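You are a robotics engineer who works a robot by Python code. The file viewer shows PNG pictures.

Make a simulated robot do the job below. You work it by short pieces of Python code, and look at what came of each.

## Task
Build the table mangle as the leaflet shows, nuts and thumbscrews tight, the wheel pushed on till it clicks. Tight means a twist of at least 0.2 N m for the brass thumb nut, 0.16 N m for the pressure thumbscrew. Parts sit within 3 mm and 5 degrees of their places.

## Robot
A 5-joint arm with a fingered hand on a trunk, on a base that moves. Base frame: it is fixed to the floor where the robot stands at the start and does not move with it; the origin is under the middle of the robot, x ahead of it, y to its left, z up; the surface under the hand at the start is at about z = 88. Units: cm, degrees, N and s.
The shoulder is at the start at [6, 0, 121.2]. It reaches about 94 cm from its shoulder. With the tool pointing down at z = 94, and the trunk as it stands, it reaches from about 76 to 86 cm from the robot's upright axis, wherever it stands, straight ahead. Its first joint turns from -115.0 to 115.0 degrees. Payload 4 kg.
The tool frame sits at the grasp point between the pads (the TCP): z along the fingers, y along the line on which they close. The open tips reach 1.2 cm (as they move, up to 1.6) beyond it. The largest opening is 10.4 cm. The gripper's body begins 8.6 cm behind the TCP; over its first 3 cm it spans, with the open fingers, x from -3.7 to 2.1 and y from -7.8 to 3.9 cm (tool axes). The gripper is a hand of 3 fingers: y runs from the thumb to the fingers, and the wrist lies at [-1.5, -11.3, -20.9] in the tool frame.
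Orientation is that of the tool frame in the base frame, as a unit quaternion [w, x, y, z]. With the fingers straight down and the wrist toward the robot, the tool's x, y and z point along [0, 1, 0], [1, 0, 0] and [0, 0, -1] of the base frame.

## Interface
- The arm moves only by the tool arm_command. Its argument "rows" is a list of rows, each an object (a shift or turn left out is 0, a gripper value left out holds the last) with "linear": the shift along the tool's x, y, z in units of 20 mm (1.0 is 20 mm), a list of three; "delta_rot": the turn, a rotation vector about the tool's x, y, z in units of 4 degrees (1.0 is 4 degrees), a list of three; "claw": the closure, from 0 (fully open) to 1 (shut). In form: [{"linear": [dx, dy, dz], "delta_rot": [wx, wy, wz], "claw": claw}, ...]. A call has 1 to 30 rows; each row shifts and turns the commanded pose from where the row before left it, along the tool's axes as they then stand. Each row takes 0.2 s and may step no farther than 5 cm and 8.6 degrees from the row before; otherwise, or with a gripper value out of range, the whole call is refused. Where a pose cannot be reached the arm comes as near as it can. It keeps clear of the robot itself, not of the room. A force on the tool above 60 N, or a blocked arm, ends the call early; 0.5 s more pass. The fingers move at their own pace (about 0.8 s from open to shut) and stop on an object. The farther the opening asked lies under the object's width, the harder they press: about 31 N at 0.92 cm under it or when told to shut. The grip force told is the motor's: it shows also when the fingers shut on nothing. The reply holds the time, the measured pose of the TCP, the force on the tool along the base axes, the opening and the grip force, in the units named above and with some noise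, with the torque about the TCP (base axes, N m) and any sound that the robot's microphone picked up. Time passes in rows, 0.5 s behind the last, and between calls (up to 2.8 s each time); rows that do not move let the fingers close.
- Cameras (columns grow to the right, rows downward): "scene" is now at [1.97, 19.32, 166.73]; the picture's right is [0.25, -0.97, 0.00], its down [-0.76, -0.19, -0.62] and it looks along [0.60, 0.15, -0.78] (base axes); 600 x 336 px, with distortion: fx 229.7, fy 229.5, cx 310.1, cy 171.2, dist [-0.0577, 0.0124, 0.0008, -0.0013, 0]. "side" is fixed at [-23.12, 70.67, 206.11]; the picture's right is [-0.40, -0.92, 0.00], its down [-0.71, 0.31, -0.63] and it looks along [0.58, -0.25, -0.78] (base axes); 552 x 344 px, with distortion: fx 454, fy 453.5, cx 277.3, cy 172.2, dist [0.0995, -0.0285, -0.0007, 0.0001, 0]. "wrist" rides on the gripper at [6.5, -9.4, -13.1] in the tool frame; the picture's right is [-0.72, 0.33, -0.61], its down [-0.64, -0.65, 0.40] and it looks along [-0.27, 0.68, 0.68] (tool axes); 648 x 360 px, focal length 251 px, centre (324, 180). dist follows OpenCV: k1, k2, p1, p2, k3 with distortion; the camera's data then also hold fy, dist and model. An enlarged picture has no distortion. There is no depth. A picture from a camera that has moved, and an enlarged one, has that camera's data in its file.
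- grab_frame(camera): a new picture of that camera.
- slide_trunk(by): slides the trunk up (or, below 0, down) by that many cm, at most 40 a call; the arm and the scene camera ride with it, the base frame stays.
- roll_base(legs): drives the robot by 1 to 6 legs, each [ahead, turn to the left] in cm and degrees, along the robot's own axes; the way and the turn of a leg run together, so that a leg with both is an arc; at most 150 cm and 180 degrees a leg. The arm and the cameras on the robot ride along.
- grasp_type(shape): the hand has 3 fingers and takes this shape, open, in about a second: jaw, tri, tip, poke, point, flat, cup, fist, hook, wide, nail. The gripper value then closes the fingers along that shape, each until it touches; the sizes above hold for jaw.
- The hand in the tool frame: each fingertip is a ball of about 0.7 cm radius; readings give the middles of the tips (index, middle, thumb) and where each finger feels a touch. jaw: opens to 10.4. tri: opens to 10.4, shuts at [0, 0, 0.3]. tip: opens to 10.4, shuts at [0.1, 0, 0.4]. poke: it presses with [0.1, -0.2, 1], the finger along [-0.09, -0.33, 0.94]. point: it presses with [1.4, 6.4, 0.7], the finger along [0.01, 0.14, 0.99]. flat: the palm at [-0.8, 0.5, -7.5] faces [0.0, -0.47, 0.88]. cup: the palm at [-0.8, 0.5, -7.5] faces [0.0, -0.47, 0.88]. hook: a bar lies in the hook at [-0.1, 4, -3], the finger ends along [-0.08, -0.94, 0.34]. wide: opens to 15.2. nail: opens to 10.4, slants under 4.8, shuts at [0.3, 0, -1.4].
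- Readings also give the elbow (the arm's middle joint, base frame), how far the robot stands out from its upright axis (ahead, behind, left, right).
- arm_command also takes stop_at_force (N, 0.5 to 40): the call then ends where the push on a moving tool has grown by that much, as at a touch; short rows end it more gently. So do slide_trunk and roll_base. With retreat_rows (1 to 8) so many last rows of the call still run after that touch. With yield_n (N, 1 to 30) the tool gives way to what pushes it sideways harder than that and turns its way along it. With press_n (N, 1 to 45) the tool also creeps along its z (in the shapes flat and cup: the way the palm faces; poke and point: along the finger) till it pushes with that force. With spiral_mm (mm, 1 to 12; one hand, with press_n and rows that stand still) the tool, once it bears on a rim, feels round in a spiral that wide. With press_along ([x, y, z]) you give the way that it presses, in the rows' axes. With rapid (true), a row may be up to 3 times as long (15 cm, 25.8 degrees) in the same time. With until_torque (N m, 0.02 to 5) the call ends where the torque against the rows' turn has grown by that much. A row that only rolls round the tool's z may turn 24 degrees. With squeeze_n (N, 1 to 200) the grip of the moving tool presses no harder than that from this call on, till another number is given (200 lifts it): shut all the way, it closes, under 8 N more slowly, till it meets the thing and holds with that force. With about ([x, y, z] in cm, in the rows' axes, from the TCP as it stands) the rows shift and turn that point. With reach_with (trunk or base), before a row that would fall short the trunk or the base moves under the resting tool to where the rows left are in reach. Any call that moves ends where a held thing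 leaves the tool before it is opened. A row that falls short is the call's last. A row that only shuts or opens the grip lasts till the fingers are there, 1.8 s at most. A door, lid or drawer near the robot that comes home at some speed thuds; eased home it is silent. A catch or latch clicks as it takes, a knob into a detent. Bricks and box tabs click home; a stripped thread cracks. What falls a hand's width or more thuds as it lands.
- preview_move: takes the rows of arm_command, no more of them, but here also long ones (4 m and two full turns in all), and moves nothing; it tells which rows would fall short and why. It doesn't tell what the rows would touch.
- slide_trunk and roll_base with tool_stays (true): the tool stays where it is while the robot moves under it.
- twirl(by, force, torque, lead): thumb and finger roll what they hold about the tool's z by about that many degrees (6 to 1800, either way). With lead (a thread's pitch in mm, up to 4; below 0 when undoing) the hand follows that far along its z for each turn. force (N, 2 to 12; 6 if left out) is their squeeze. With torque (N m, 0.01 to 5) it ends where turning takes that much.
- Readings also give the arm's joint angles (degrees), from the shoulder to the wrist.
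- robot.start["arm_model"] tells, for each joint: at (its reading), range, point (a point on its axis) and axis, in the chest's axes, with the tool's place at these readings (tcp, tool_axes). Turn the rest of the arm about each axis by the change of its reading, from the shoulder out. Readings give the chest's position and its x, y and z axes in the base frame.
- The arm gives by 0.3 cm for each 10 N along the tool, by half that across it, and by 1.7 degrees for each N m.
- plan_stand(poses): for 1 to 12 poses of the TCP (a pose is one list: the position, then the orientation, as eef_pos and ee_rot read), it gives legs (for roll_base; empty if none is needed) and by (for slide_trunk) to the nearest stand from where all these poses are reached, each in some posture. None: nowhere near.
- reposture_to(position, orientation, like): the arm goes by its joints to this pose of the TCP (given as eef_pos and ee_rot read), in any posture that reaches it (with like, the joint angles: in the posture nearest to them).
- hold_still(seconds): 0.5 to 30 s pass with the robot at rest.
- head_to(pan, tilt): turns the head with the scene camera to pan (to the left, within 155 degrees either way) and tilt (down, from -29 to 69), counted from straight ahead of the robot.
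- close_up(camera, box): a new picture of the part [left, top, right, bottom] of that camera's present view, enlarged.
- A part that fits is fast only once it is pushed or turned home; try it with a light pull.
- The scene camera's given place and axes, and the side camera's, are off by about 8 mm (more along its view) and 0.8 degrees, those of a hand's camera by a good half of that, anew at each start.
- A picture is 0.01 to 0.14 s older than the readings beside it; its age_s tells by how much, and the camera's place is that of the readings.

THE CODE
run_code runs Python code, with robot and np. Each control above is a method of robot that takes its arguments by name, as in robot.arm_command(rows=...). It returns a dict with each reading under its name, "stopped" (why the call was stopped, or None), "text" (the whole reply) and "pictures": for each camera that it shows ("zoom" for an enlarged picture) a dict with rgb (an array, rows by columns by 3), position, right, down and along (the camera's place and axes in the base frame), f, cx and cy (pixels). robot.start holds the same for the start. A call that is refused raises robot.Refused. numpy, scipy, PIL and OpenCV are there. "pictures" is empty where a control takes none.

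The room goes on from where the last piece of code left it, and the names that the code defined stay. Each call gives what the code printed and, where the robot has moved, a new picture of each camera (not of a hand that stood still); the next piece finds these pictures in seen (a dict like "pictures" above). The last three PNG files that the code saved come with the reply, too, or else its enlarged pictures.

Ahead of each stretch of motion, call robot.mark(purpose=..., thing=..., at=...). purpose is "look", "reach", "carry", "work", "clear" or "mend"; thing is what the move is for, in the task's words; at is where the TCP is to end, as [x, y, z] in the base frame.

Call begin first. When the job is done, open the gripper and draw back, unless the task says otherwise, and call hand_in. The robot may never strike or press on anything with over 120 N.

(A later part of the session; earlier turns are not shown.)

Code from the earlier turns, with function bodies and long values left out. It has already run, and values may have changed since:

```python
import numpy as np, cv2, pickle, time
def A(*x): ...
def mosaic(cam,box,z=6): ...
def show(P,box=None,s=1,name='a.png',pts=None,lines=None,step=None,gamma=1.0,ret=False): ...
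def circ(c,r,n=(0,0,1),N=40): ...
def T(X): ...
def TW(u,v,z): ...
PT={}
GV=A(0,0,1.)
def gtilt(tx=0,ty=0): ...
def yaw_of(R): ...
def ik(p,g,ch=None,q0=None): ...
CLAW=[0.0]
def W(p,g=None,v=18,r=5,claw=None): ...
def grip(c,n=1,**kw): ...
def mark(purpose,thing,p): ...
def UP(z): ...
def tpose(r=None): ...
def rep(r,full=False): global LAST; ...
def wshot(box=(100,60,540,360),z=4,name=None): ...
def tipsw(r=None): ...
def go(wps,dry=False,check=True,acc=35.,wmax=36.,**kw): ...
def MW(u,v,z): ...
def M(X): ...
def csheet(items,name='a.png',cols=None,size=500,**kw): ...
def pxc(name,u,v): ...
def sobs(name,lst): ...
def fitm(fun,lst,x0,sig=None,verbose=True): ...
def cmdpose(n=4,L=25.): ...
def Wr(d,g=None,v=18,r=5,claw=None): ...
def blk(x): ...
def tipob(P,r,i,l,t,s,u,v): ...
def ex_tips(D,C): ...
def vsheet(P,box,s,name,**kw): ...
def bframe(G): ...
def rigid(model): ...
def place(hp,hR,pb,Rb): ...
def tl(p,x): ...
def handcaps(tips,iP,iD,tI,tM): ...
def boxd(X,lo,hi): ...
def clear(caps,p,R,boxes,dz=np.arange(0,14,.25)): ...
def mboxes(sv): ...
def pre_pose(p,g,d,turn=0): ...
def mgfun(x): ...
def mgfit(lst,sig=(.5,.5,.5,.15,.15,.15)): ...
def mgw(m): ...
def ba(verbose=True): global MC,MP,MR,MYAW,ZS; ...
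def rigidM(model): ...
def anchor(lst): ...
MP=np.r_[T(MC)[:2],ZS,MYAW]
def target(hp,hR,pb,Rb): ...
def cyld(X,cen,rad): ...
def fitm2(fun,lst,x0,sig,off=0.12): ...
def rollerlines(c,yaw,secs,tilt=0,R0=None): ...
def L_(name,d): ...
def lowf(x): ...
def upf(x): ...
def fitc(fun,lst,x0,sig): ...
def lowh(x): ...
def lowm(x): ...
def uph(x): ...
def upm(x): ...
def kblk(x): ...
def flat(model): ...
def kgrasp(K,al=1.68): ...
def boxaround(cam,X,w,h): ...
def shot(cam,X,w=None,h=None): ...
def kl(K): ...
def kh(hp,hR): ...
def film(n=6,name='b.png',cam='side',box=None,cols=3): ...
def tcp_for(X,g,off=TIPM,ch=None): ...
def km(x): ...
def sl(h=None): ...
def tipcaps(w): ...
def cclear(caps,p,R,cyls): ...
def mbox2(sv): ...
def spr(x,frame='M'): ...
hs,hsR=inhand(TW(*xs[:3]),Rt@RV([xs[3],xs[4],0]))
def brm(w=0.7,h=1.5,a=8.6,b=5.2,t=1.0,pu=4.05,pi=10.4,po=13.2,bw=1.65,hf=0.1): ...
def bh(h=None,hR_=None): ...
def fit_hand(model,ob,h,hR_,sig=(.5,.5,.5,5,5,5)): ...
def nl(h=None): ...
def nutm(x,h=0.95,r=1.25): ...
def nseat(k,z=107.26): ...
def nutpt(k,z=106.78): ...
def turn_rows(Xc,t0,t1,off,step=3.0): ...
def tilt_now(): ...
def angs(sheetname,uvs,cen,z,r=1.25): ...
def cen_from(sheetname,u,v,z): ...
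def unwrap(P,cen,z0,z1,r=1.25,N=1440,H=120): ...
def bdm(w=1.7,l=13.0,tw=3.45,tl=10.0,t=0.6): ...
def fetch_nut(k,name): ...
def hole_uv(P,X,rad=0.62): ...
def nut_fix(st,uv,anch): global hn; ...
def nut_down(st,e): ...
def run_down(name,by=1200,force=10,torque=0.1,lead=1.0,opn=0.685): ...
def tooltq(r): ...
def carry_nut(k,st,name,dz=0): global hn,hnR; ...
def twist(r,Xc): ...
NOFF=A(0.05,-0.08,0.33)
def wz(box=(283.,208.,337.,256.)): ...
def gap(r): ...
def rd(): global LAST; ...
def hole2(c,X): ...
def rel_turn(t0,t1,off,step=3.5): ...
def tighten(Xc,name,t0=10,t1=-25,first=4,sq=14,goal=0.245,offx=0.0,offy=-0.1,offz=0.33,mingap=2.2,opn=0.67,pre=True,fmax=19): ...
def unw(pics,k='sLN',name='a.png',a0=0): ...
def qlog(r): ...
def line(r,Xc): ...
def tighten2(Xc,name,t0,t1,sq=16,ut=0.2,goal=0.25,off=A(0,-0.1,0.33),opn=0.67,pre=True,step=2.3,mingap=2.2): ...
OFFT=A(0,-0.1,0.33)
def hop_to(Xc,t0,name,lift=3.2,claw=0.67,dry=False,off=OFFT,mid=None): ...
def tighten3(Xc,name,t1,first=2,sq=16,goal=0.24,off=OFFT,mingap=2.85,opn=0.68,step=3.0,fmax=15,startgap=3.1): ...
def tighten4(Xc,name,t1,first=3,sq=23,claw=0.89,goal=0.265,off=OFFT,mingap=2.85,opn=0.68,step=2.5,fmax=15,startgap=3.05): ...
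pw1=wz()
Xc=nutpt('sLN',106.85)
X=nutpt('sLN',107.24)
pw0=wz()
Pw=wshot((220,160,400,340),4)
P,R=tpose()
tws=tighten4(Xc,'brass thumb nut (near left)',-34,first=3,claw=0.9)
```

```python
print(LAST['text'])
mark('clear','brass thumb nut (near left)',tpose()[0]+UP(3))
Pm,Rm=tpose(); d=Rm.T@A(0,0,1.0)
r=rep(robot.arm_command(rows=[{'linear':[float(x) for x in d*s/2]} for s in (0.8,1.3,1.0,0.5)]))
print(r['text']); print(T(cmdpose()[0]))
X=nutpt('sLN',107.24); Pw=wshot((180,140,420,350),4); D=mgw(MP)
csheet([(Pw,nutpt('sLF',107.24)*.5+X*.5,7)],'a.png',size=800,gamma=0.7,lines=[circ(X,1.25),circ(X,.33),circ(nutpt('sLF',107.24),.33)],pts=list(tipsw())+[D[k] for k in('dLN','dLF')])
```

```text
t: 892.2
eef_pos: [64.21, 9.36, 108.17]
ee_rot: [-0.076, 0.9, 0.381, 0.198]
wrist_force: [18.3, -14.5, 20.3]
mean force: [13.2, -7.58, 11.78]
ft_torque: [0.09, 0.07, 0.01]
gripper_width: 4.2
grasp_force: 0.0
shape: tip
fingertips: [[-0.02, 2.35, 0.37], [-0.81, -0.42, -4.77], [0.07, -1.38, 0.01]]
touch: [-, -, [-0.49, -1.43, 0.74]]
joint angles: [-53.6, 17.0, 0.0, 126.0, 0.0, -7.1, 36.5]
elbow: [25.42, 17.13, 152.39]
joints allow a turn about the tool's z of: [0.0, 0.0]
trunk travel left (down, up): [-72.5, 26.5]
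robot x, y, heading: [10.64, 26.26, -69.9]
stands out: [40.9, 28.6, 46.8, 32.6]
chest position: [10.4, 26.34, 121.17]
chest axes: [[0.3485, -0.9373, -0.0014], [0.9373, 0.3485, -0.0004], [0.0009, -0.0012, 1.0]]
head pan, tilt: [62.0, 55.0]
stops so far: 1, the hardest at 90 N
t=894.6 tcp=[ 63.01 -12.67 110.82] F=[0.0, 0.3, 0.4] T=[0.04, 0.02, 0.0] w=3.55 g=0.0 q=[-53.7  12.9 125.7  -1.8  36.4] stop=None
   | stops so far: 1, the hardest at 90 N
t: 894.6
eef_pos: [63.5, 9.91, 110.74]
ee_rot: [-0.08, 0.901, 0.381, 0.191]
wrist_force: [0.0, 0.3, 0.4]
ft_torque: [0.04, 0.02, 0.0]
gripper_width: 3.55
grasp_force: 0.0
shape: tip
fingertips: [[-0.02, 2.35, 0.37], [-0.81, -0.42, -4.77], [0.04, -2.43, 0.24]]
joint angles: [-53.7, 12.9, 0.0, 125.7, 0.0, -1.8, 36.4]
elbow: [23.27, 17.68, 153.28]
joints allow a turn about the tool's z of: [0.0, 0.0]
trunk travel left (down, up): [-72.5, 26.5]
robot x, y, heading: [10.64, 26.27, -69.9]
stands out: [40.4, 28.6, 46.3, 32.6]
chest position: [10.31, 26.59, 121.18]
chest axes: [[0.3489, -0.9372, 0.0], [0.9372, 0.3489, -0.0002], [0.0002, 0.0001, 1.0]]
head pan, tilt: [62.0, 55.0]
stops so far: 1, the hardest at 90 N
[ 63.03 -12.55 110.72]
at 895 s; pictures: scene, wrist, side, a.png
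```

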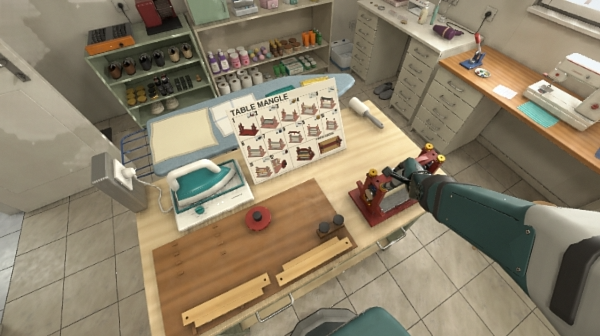

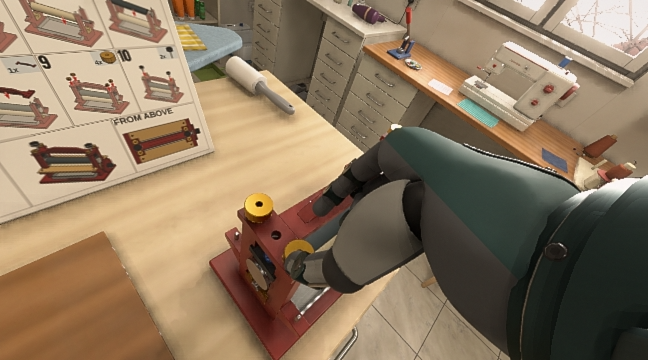

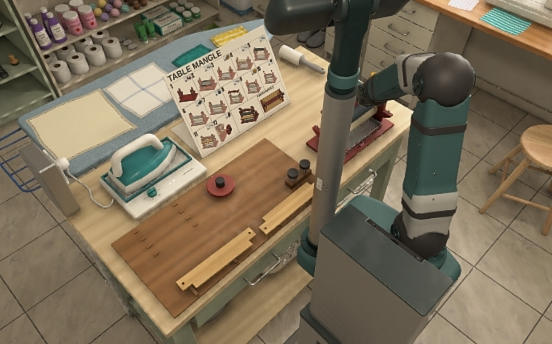

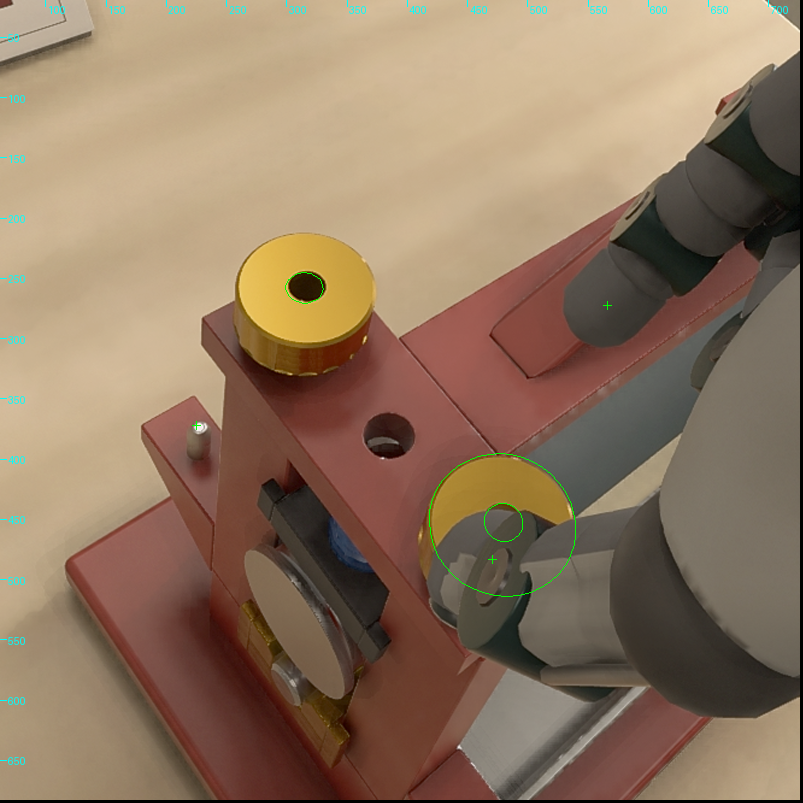

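```python
def tighten5(Xc,name,t1,first=3,sq=21,claw=0.905,goal=0.255,off=OFFT,mingap=2.85,opn=0.68,step=2.4,fmax=15,startgap=3.05):
    t0=tilt_now(); P,R=tpose(); print('   tilt',t0,'part in tool',R.T@(Xc-P)); rows=rel_turn(t0,t1,off,step)
    tx=robot.preview_move(rows=rows)['text']; assert tx.startswith('every row'),tx
    mark('work',name,P); rs=[]; tws=[]
    r=robot.arm_command(rows=[{'claw':claw}]*2,squeeze_n=sq); rs.append(r)
    if gap(r)>startgap and not r['stopped']:
        i=0; n=first
        while i<len(rows):
            r=robot.arm_command(rows=rows[i:i+n]); rs.append(r); i+=n; f=A(r['fingertips']); tw=float(r['ft_torque'][2]); tws.append(tw)
            if r['stopped'] or gap(r)<mingap or np.linalg.norm(r['wrist_force'])>fmax or max(abs(f[2][0]),abs(f[0][0]))>0.7: break
            if tw>=goal+0.025 or (tw>=goal and len(tws)>1 and tws[-2]>goal-0.075): break
            if len(tws)>2 and max(tws)>goal-0.02 and tw<goal-0.1: break
            n=2 if tw<0.09 else 1
    r=robot.arm_command(rows=[{'claw':opn}]); CLAW[0]=opn
    for x in rs: qlog(x); line(x,Xc)
    rep(r); return tws
Xc=nutpt('sLF',106.85); g=gtilt(0,0); p=tcp_for(Xc,g,OFFT)
mark('reach','brass thumb nut (far left)',p)
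go([W(p+UP(3.4),g,v=14,r=1.2),W(p,v=5)])
tws=tighten5(Xc,'brass thumb nut (far left)',-24)
print(tws)
```

```text
t=897.3 tcp=[ 68.78 -12.43 107.23] F=[-0.1, -0.2, -0.3] T=[0.01, 0.05, 0.01] w=3.55 g=0.0 q=[-59.1  25.2 109.2   8.7   0.2] stop=None
   | stops so far: 1, the hardest at 90 N
   err [-0.02  0.02  0.05] yaw -30.76 g [-0.002  0.002  1.   ]
   tilt 0.058188803723001926 part in tool [-0.008 -0.077  0.38 ]
  >> 898.6 tilt 0 [0.46 1.52 0.41] [ 0.19 -1.78  0.32] gap 3.31 21.1 (array([-0.036,  0.027,  0.12 ]), array([-1.6, -1.1,  0.4])) part [ 0.2  -0.05  0.34] TWIST -0.123  
  >> 899.7 tilt -7 [0.46 1.48 0.36] [-0.14 -1.83  0.36] gap 3.36 20.9 (array([ 0.006, -0.003,  0.031]), array([-2.6, -3.4, -0.7])) part [ 0.16 -0.1   0.31] TWIST -0.039  
  >> 900.7 tilt -12 [0.5  1.44 0.49] [-0.09 -1.71  0.2 ] gap 3.22 21.1 (array([ 0.048, -0.045, -0.123]), array([-5.4, -3.9, -0.5])) part [ 0.03 -0.04  0.38] TWIST 0.124  
  >> 901.5 tilt -14 [0.22 1.02 0.14] [ 0.93 -1.26  0.14] gap 2.39 21.3 (array([-0.108,  0.006, -0.028]), array([16.6,  7.1,  4.8])) part [-0.44 -0.19  0.36] TWIST 0.009  
t=904.5 tcp=[ 69.68 -12.58 107.43] F=[2.4, 0.36, 0.73] T=[-0.01, 0.02, -0.05] w=3.61 g=0.0 q=[-58.1  25.  111.6   3.4  22.9] stop=None
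   | touch: [-, -, [-0.4, -2.12, 0.24]]
   | stops so far: 1, the hardest at 90 N
[-0.03, 0.13, 0.0]
at 905 s; pictures: scene, wrist, side
```

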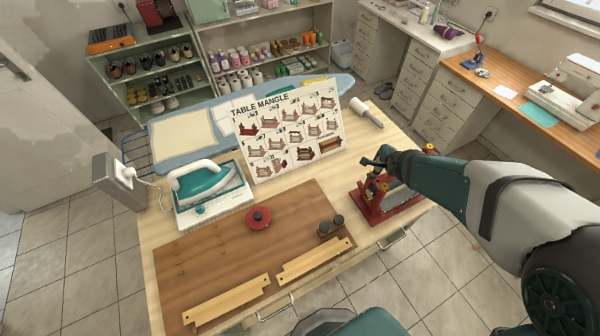

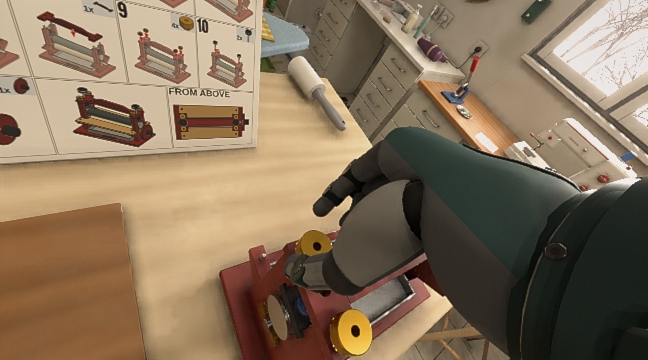

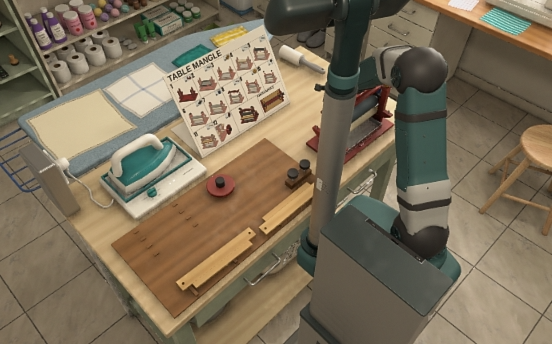

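```python
Xc=nutpt('sLF',106.83); g=gtilt(0,-9); p=tcp_for(Xc,g,OFFT)
mark('mend','brass thumb nut (far left)',p)
go([W(p,g,v=3)])
X=nutpt('sLF',107.24); pw0=wz(); Pw=wshot((220,160,400,340),4)
csheet([(Pw,X,4.5)],'b.png',size=700,gamma=0.7,lines=[circ(X,1.25),circ(X,.33)],pts=list(tipsw()))
P,R=tpose(); print(R.T@(Xc-P)); print(LAST['fingertips'])
unw([pw0,pw0],k='sLF',name='a.png',a0=0)
```

```text
t=906.6 tcp=[ 68.67 -12.54 107.16] F=[0.2, 0.2, 0.0] T=[0.01, 0.01, 0.01] w=3.3 g=0.2 q=[-58.   24.7 111.2   6.2  14.7] stop=None
   | stops so far: 1, the hardest at 90 N
   err [-0.08 -0.03  0.  ] yaw -43.29 g [-0.156  0.     0.988]
[ 0.078 -0.06   0.347]
[[0.02, 2.45, 0.4], [-0.84, -0.42, -4.71], [0.0, -2.44, 0.23]]
at 907 s; pictures: scene, wrist, side, b.png, a.png
```

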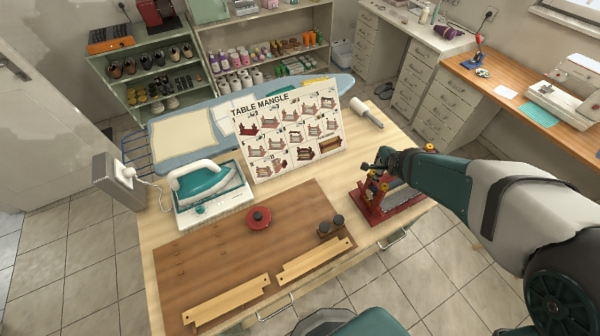

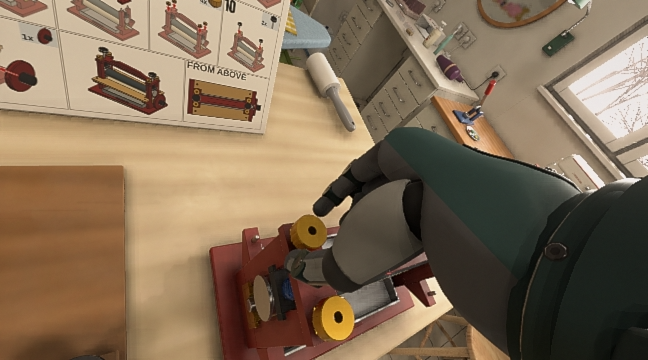

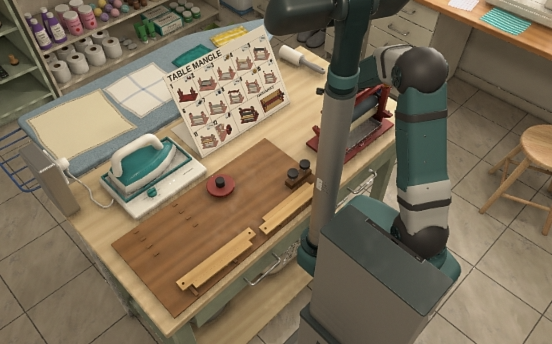

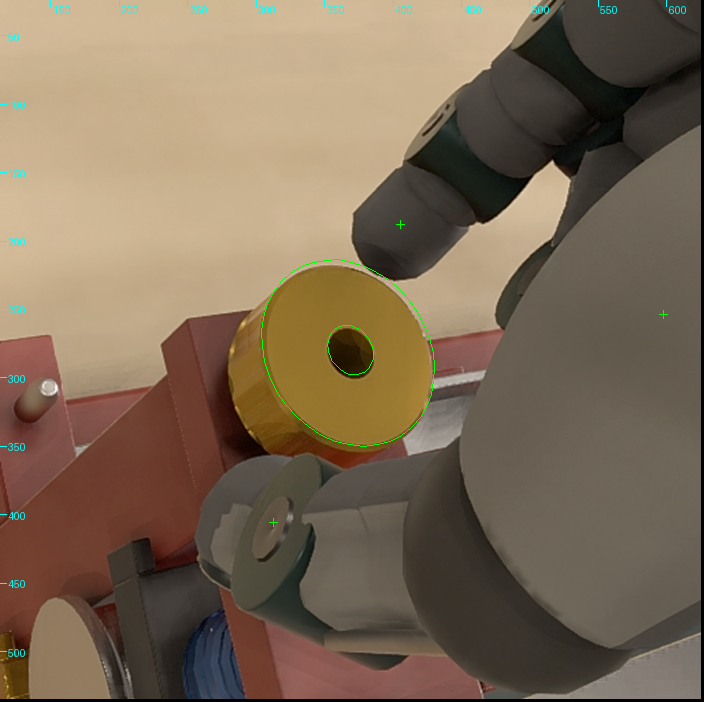

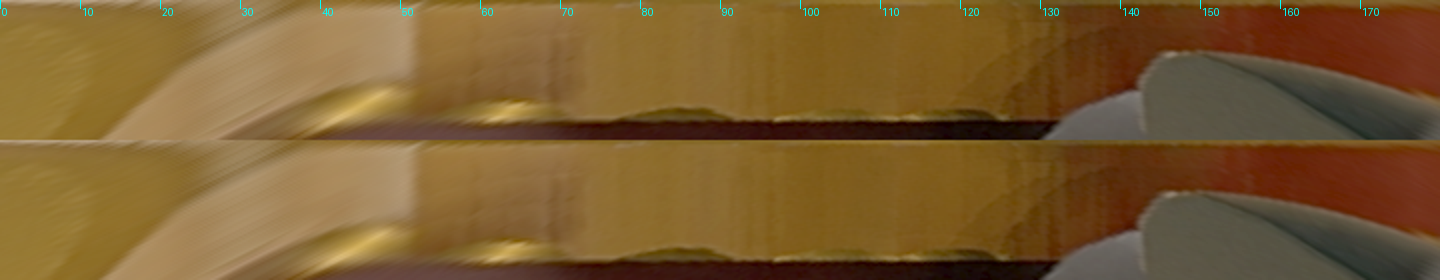

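```python
tws=tighten5(Xc,'brass thumb nut (far left)',-34,first=2,sq=20)
print(tws)
pw1=wz(); unw([pw0,pw1],k='sLF',name='a.png',a0=0)
```

```text
tilt -8.969541898542406 part in tool [ 0.078 -0.06   0.347]
  >> 909.1 tilt -9 [1.01 1.1  0.41] [ 0.03 -1.65  0.21] gap 2.93 20.7 (array([ 0.002, -0.039,  0.091]), array([ 3.6, -3. ,  0.9])) part [0.07 0.02 0.29] TWIST -0.091  
t=911.5 tcp=[ 68.72 -12.35 107.1 ] F=[7.74, 6.12, 1.3] T=[-0.01, 0.01, 0.01] w=3.6 g=0.2 q=[-58.2  24.7 111.3   6.1  14.8] stop=None
   | stops so far: 1, the hardest at 90 N
[]
at 913 s; pictures: scene, wrist, side, a.png
```

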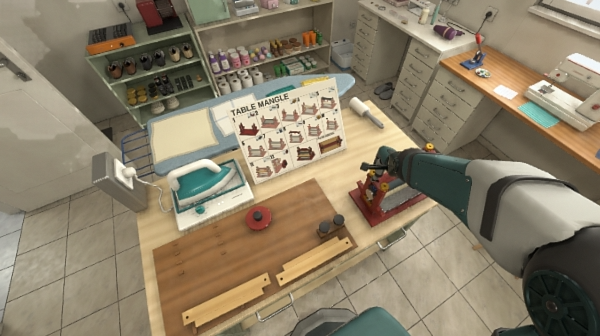

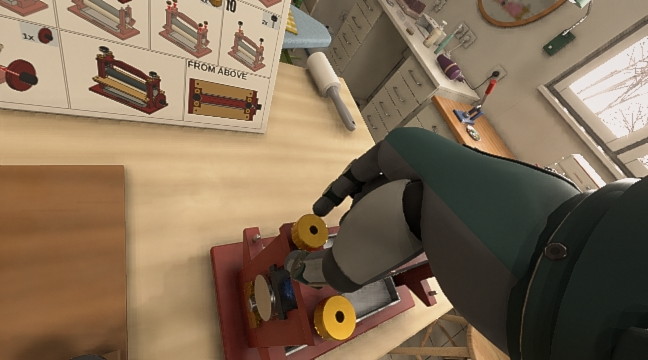

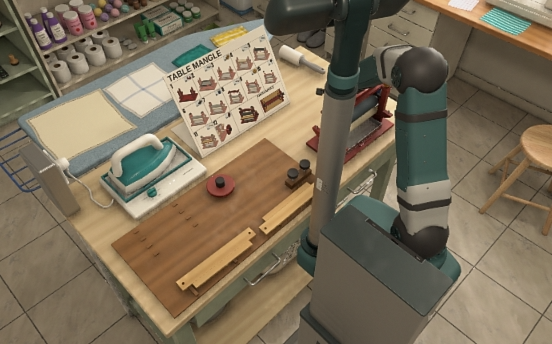

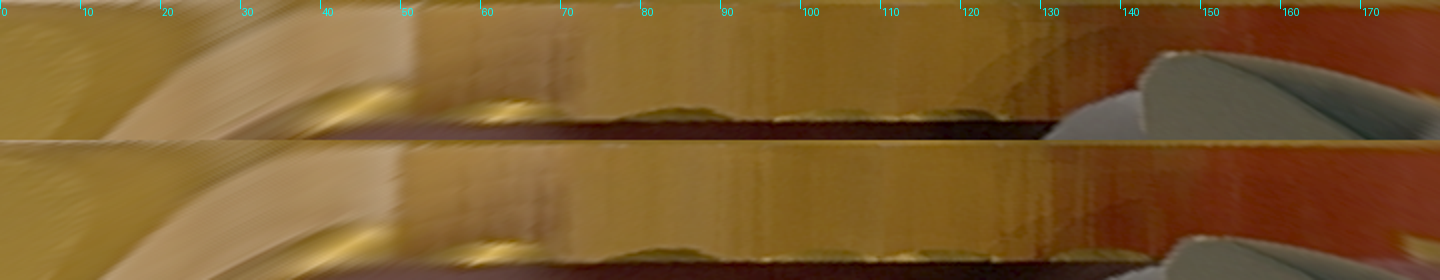

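```python
def tighten6(Xc,name,t1,first=3,sq0=12,sq=19,up=0.115,goal=0.255,off=OFFT,mingap=2.85,opn=0.68,step=2.4,fmax=13,startgap=3.05,claw=0.92):
    t0=tilt_now(); P,R=tpose(); print('   tilt',t0,'part in tool',R.T@(Xc-P)); rows=rel_turn(t0,t1,off,step)
    tx=robot.preview_move(rows=rows)['text']; assert tx.startswith('every row'),tx
    mark('work',name,P); rs=[]; tws=[]
    r=robot.arm_command(rows=[{'claw':claw}]*2,squeeze_n=sq0); rs.append(r); s=sq0
    if gap(r)>startgap and not r['stopped']:
        i=0; n=first
        while i<len(rows):
            r=robot.arm_command(rows=rows[i:i+n],squeeze_n=s); rs.append(r); i+=n; f=A(r['fingertips']); tw=float(r['ft_torque'][2]); tws.append(tw)
            if r['stopped'] or gap(r)<mingap or np.linalg.norm(r['wrist_force'])>fmax or max(abs(f[2][0]),abs(f[0][0]))>0.7: break
            if tw>=goal+0.025 or (tw>=goal and len(tws)>1 and tws[-2]>goal-0.075): break
            if len(tws)>2 and max(tws)>goal-0.02 and tw<goal-0.1: break
            if tw>=up: s=sq
            n=2 if tw<0.05 else 1
    r=robot.arm_command(rows=[{'claw':opn}]); CLAW[0]=opn
    for x in rs: qlog(x); line(x,Xc)
    rep(r); return tws
Xc=nutpt('sLF',106.83); g=gtilt(0,3); p=tcp_for(Xc,g,OFFT)
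mark('mend','brass thumb nut (far left)',p)
go([W(p,g,v=4)]); pw2=wz()
tws=tighten6(Xc,'brass thumb nut (far left)',-30,first=2)
print(tws)
pw3=wz(); unw([pw1,pw2,pw3],k='sLF',name='a.png',a0=0)
```

```text
t=915.1 tcp=[ 68.76 -12.56 107.11] F=[-1.0, -0.5, -0.4] T=[0.01, 0.01, -0.01] w=3.51 g=0.1 q=[-59.2  25.4 109.    8.6  -5.1] stop=None
   | stops so far: 1, the hardest at 90 N
   err [-0.05 -0.13 -0.05] yaw -26.32 g [0.054 0.002 0.999]
   tilt 3.041549440133996 part in tool [ 0.137 -0.111  0.269]
  >> 916.4 tilt 3 [0.12 1.62 0.25] [ 0.02 -1.96  0.23] gap 3.58 12.0 (array([-0.019,  0.012, -0.009]), array([-1.7, -2. , -0. ])) part [ 0.23 -0.07  0.23] TWIST 0.006  
  >> 917.3 tilt -2 [0.12 1.62 0.25] [-0.25 -1.85  0.32] gap 3.49 12.2 (array([-0.025, -0.025, -0.061]), array([-2.9, -1.5, -0.8])) part [ 0.12 -0.05  0.24] TWIST 0.057  
  >> 918.0 tilt -4 [0.12 1.62 0.25] [-0.25 -1.85  0.32] gap 3.49 12.1 (array([-0.025, -0.002, -0.092]), array([-4.3, -0.8, -0.6])) part [ 0.08 -0.07  0.25] TWIST 0.086  
  >> 918.6 tilt -6 [0.12 1.62 0.25] [-0.25 -1.85  0.32] gap 3.49 11.6 (array([ 0.023, -0.012, -0.148]), array([-5.1, -1.8, -0.6])) part [ 0.13 -0.12  0.29] TWIST 0.141  
  >> 919.3 tilt -9 [-0.03  1.56  0.28] [-0.16 -1.72  0.31] gap 3.28 19.2 (array([ 0.026, -0.013, -0.138]), array([-5.7, -2.2, -1.2])) part [ 0.12 -0.03  0.26] TWIST 0.135  
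  >> 919.9 tilt -11 [-0.03  1.56  0.28] [ 0.24 -1.78  0.24] gap 3.35 18.8 (array([-0.048, -0.015, -0.08 ]), array([-3.3, -2.5, -0.6])) part [ 0.02 -0.03  0.25] TWIST 0.067  
  >> 920.6 tilt -13 [-0.03  1.56  0.28] [ 0.18 -1.82  0.31] gap 3.39 18.9 (array([ 0.044, -0.015, -0.072]), array([-1.3, -3.7,  0.2])) part [ 0.01 -0.04  0.22] TWIST 0.077  
  >> 921.3 tilt -16 [-0.03  1.56  0.28] [ 0.11 -1.77  0.19] gap 3.33 18.6 (array([ 0.014,  0.002, -0.131]), array([-0.5, -2.4,  0.3])) part [ 0.01 -0.07  0.32] TWIST 0.127  
  >> 921.9 tilt -18 [-0.03  1.56  0.28] [-0.01 -1.82  0.2 ] gap 3.38 19.1 (array([ 0.022, -0.019, -0.15 ]), array([ 0.1, -2.6,  0. ])) part [-0.02 -0.05  0.29] TWIST 0.148  
  >> 922.7 tilt -20 [-0.03  1.56  0.28] [-0.14 -1.73  0.27] gap 3.29 19.2 (array([ 0.059, -0.022, -0.17 ]), array([-0.5, -1.9,  0.1])) part [-0.09 -0.06  0.32] TWIST 0.179  
  >> 923.2 tilt -23 [-0.03  1.56  0.28] [-0.14 -1.73  0.27] gap 3.29 19.3 (array([ 0.114,  0.033, -0.169]), array([-0.6, -2.2, -1.1])) part [-0.02 -0.1   0.31] TWIST 0.197  
  >> 923.8 tilt -25 [-0.03  1.56  0.28] [-0.21 -1.78  0.15] gap 3.35 19.0 (array([ 0.088, -0.008, -0.235]), array([-0.4, -2.9,  0. ])) part [-0.04 -0.06  0.34] TWIST 0.247  
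  >> 924.5 tilt -28 [-0.03  1.56  0.28] [-0.21 -1.78  0.15] gap 3.35 18.1 (array([ 0.116, -0.007, -0.176]), array([-0.9, -3. , -0.9])) part [ 0.   -0.03  0.28] TWIST 0.206  
  >> 925.0 tilt -30 [-0.03  1.56  0.28] [-0.21 -1.78  0.15] gap 3.35 19.3 (array([ 0.16 , -0.006, -0.266]), array([-0.3, -0.9, -0.8])) part [-0.11  0.    0.36] TWIST 0.309  
t=926.3 tcp=[ 68.5  -12.68 107.12] F=[-0.81, 0.07, -0.03] T=[0.03, 0.01, -0.01] w=3.6 g=0.1 q=[-56.6  23.4 120.3  -9.9  43.9] stop=None
   | stops so far: 1, the hardest at 90 N
[0.06, 0.09, 0.15, 0.14, 0.07, 0.08, 0.13, 0.15, 0.18, 0.2, 0.25, 0.21, 0.31]
at 927 s; pictures: scene, wrist, side, a.png
```

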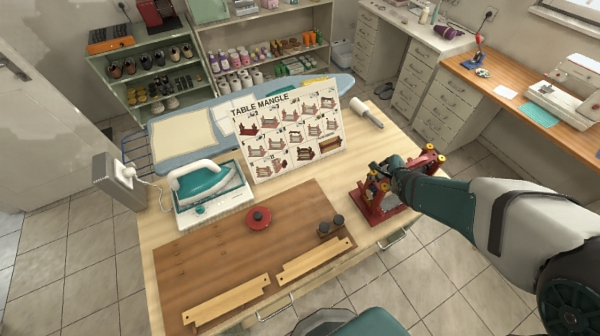

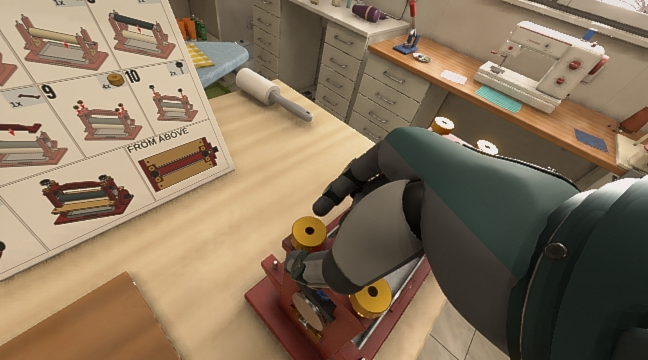

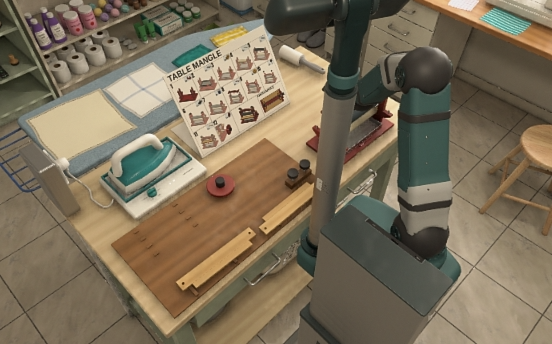

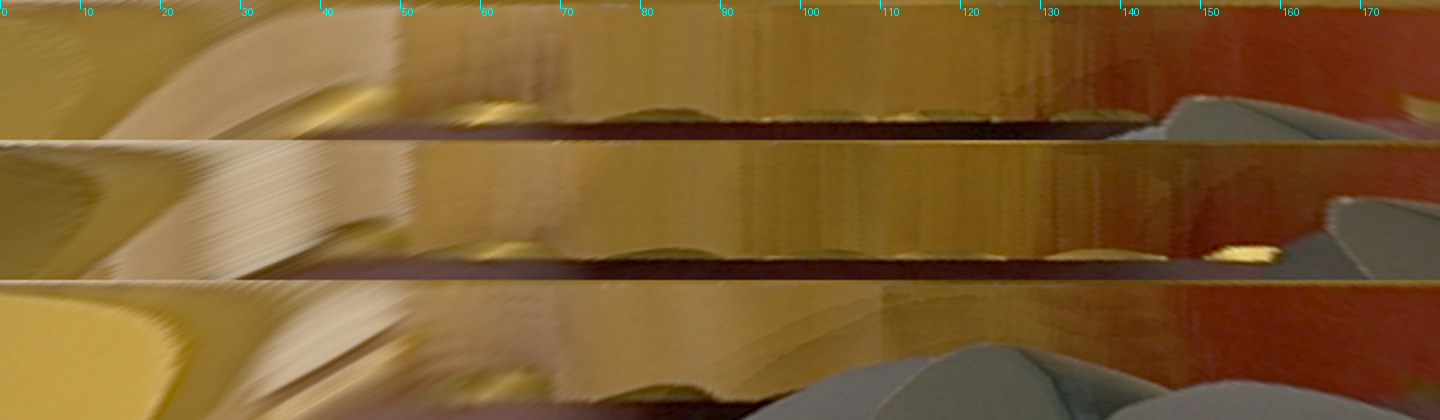

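```python
Pl=mosaic('wrist',[0,60,240,250],z=6); show(Pl,None,1,'a.png',gamma=0.8)
X=(PT['ts1']+PT['ts2'])/2-UP(2); Ps=shot('scene',X); Pd=shot('side',X)
L=[circ(PT['ts1'],1.85),circ(PT['ts2'],1.85)]
csheet([(Ps,X,7),(Pd,X,7)],'b.png',cols=2,size=800,gamma=0.6,lines=L)
Pl2=mosaic('scene',[230,75,350,185],z=6); show(Pl2,None,1.5,'c.png',gamma=0.9)
```

```text
at 927 s; pictures: a.png, b.png, c.png
```

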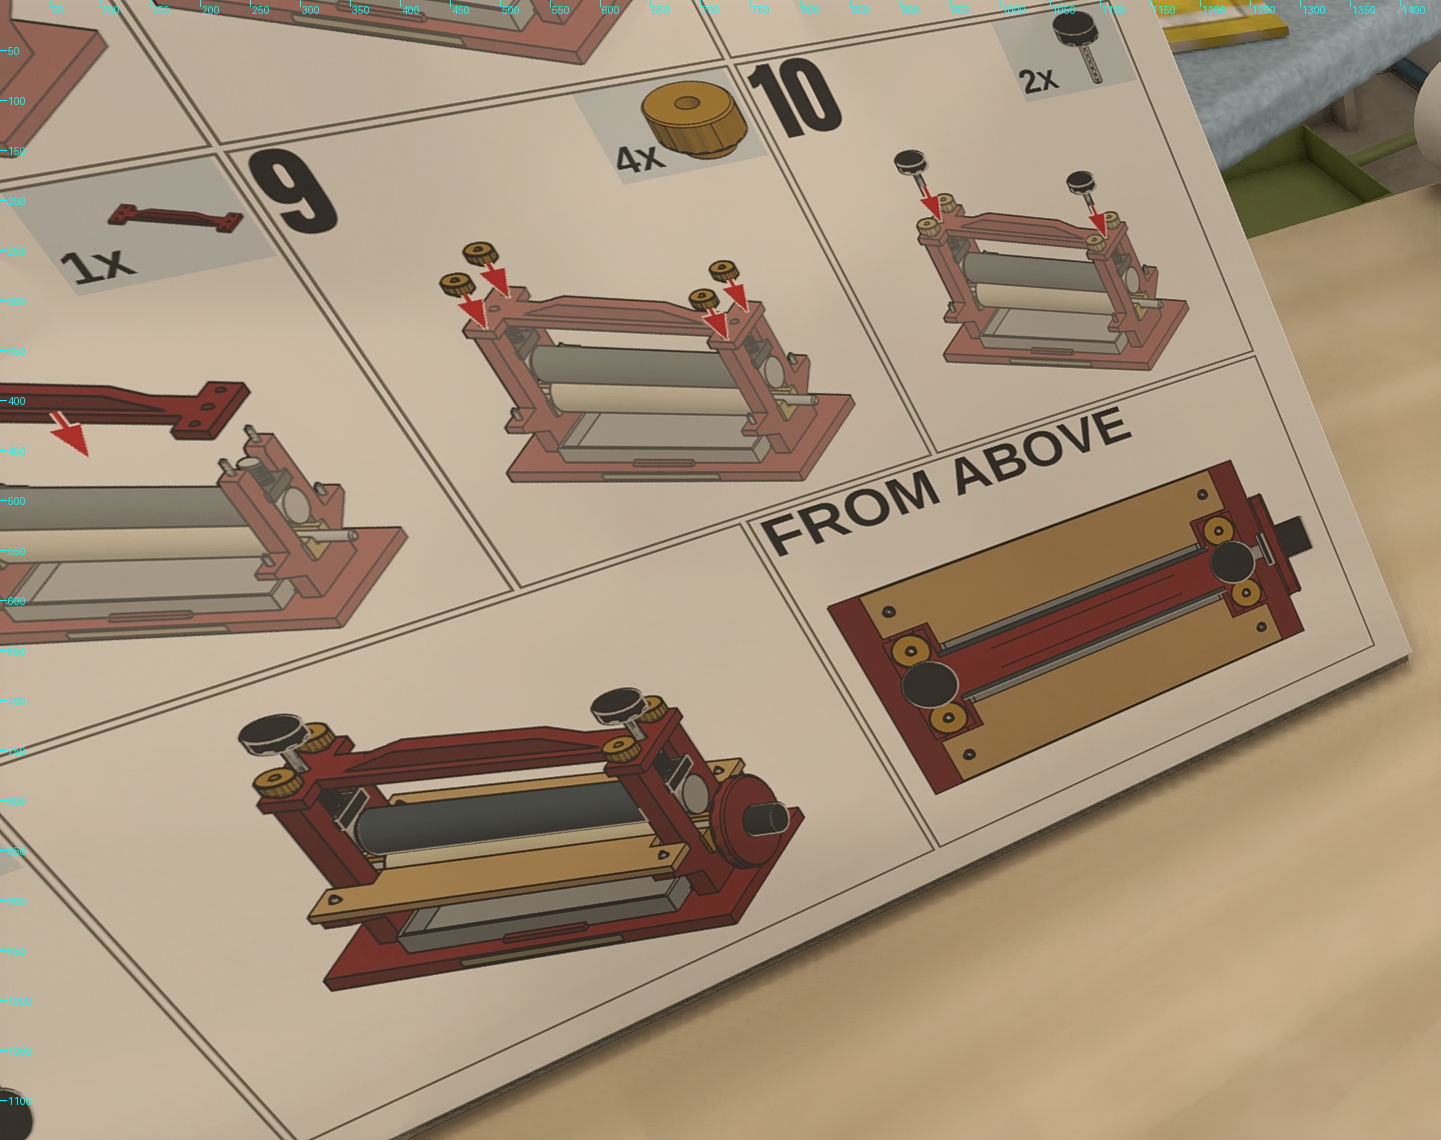

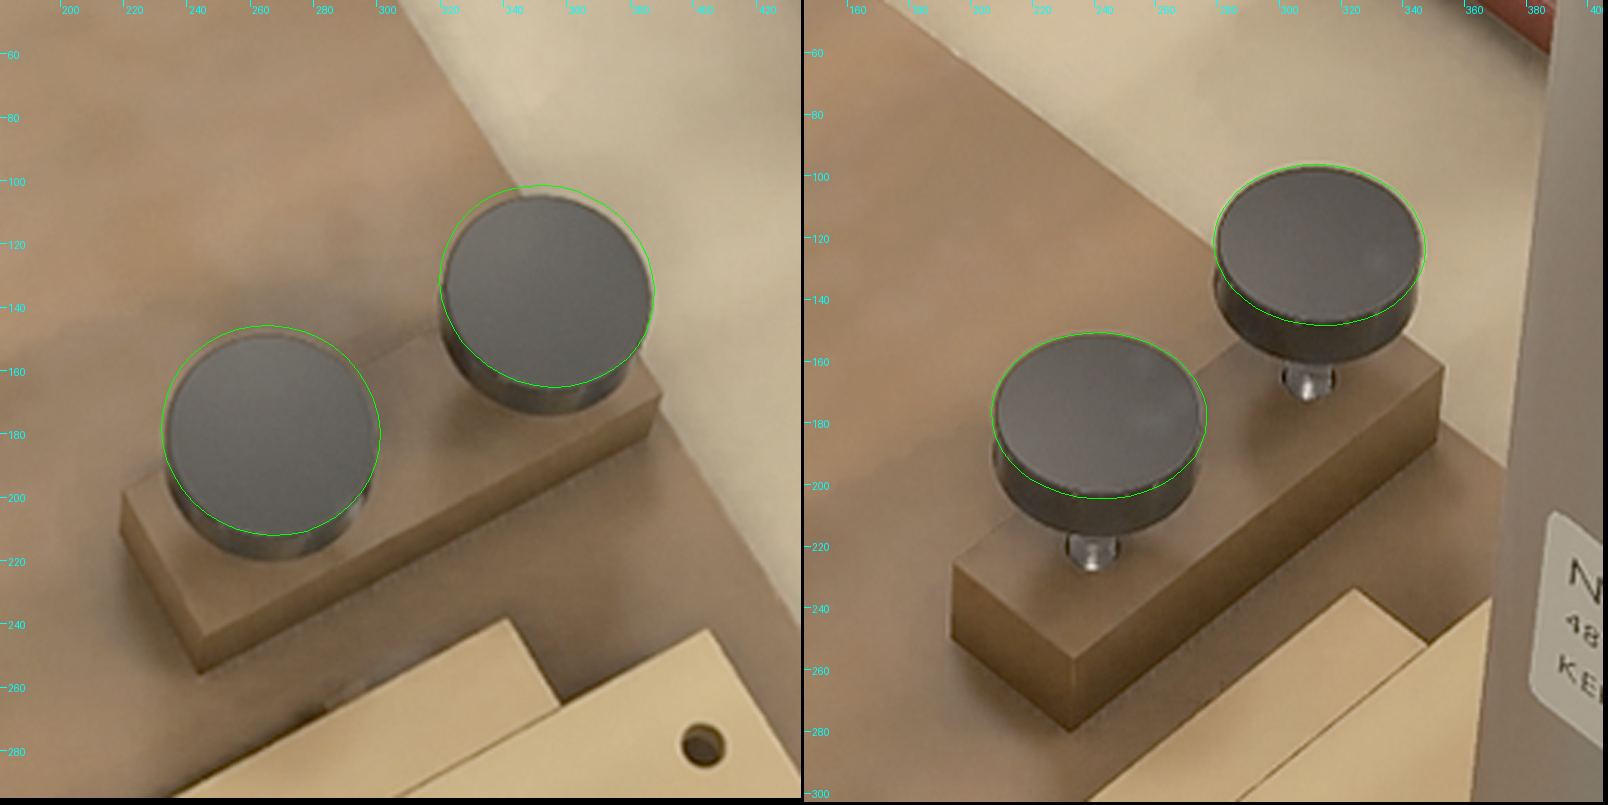

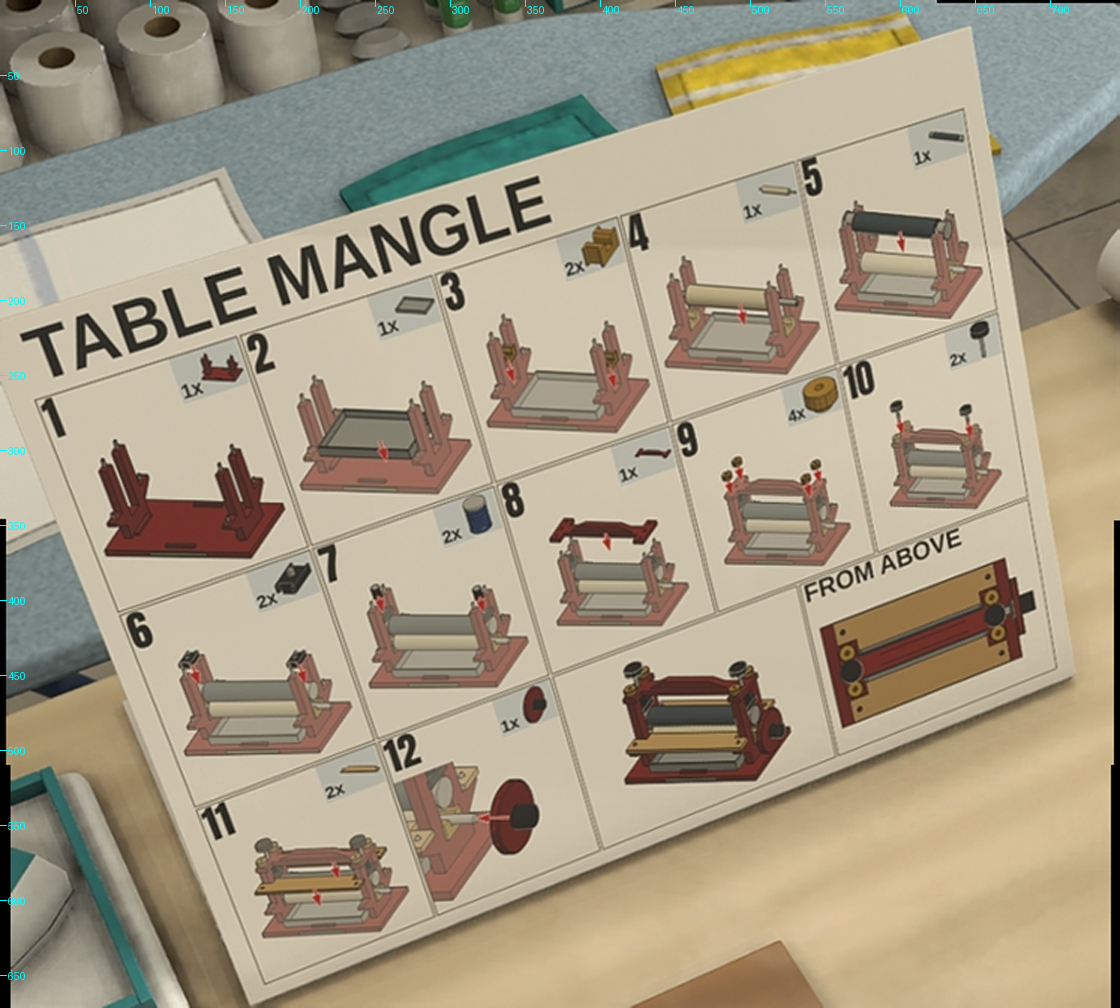

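```python
for k,X in (('R',MW(0,-11.8,115.5)),('R',MW(0,-11.8,109.5)),('L',MW(0,11.8,115.5))):
    q,e,R=ik(X,GV); print(k,q.round(1),round(e,2),round(yaw_of(R),1))
TSG=0.58
def fetch_ts(k,name,first):
    pN=tcp_for(PT[k]-UP(TSG),GV,NOFF); P0=cmdpose()[0]
    mark('reach',name,pN)
    go(first+[W(pN+UP(9),GV,v=23,r=6,claw=0.52),W(pN+UP(2.0),v=12,r=1),W(pN,v=4)],squeeze_n=12)
    Pw=wshot((190,150,420,350),5)
    csheet([(Pw,PT[k]-UP(1.5),5.0)],'a.png',size=900,gamma=0.6,lines=[circ(PT[k],1.8),circ(PT[k]-UP(1.15),1.8),circ(PT[k]-UP(3.9),.45)],pts=list(tipsw()))
    P,R=tpose(); print('knob top in tool',R.T@(PT[k]-P))
    return Pw
P0=cmdpose()[0]
Pw=fetch_ts('ts2','pressure thumbscrew (right)',[W(P0+UP(4.2),v=10,r=2.5),W(TW(66,-4.0,111.0),gtilt(0,-8),v=20,r=6,claw=0.58)])
```

```text
R [-40.7  37.4  74.   31.6   0. ] 0.0 -48.9
R [-40.7  41.1  77.9  24.1   0. ] 0.0 -48.9
L [-57.6  14.  110.2  18.9   0. ] 0.0 -32.0
t=931.0 tcp=[64.33  1.27 94.39] F=[-0.1, -0.4, -0.2] T=[0.03, 0.04, 0.02] w=4.92 g=0.1 q=[-70.6  32.6 128.8 -18.2  -0.1] stop=None
   | stops so far: 1, the hardest at 90 N
   err [-0.12  0.02  0.06] yaw -18.91 g [0.001 0.004 1.   ]
knob top in tool [ 0.069  0.042 -0.189]
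at 931 s; pictures: scene, wrist, side, a.png
```

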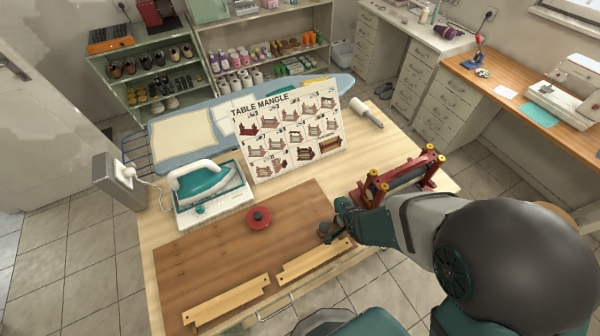

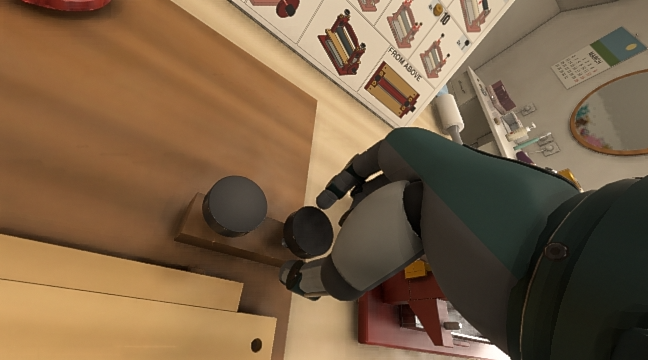

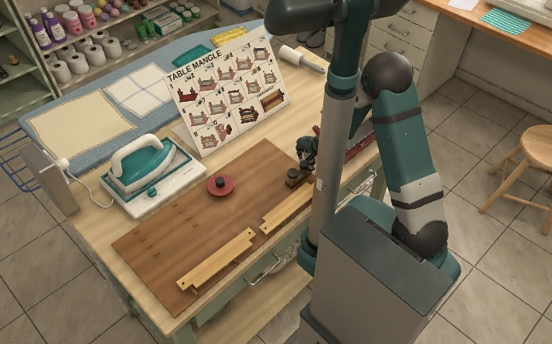

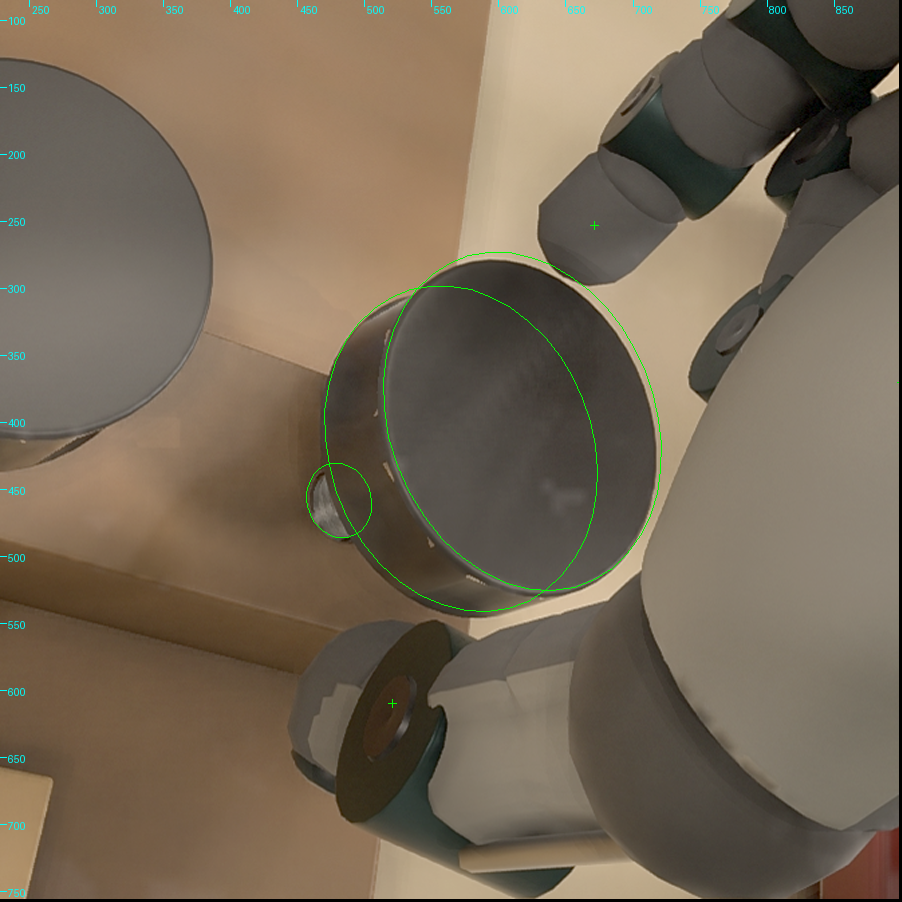

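```python
TSL=5.85
def tsl(top,ax):
    return [circ(top,1.8,ax),circ(top+ax*1.15,1.8,ax),circ(top+ax*TSL,0.37,ax)]
def carry_ts(k,side,name,dk=A(0,0,0)):
    global hs,hsA
    grip(1.0,2,squeeze_n=12); print(LAST['fingertips'],gap(LAST))
    assert gap(LAST)>4.2
    P,R=tpose(); hs=R.T@(PT[k]+dk-P); f=A(LAST['fingertips']); hs[1]=-0.1; hsA=R.T@A(0,0,-1); print('hs',hs)
    sv=-11.8 if side=='R' else 11.8
    Xh=MW(-0.02 if side=='R' else -0.08,sv,105.64); pH=tcp_for(Xh+UP(1.2),GV,hs+hsA*TSL); P0=cmdpose()[0]
    mark('carry',name,pH-UP(2.7))
    wp=[W(P0+UP(3.0),v=6,r=0.3),W(P0+UP(13),v=20,r=6),W(TW(T(P0)[0],T(P0)[1]*0.6-3.5,116.5),v=22,r=6)]
    go(wp+[W(pH+UP(3.6),v=23,r=2.5),W(pH,v=6)])
    print(LAST['fingertips'])
    return look_ts(Xh)
def look_ts(Xh,rad=6.5):
    P,R=tpose(); top=P+R@hs; ax=R@hsA; D=mgw(MP); X=Xh+UP(3)
    Pw=wshot((170,150,420,360),5); Ps2=shot('scene',X); Pd=shot('side',X)
    L=tsl(top,ax)+[circ(Xh,0.47)]
    csheet([(Pw,X,rad)],'a.png',size=1100,gamma=0.6,lines=L,pts=[PT[k] for k in('ntLF','ntLN','ntRN','ntRF')]+[D[k] for k in D if k[0]=='d'])
    csheet([(Ps2,X,5.5),(Pd,X,5.5)],'b.png',cols=2,size=700,gamma=0.6,lines=L,pts=[PT[k] for k in('ntLF','ntLN','ntRN','ntRF')])
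    return Pw
Pw=carry_ts('ts2','R','pressure thumbscrew (right)')
```

```text
t=933.3 tcp=[64.41  1.23 94.43] F=[-0.12, -0.08, 0.01] T=[0.0, 0.01, -0.02] w=3.2 g=12.5 q=[-70.6  32.6 128.7 -18.2  -0.1] stop=None
   | touch: [[0.11, 1.66, 0.37], -, [0.19, -1.89, 0.32]]
   | stops so far: 1, the hardest at 90 N
[[0.0, 2.13, 0.3], [-0.78, -0.39, -5.54], [0.0, -2.37, 0.23]] 4.5
hs [ 0.069 -0.1   -0.143]
t=937.5 tcp=[ 65.63 -35.99 112.59] F=[0.3, 0.4, -0.2] T=[-0.03, -0.02, -0.01] w=3.16 g=12.2 q=[-40.7  39.2  75.8  28.   -0.2] stop=None
   | touch: [[0.13, 1.77, 0.34], -, [0.2, -1.86, 0.28]]
   | stops so far: 1, the hardest at 90 N
   err [0.1  0.06 0.04] yaw -48.73 g [0.002 0.    1.   ]
[[0.0, 2.13, 0.3], [-0.78, -0.26, -5.93], [0.13, -2.39, 0.28]]
at 938 s; pictures: scene, wrist, side, a.png, b.png
```

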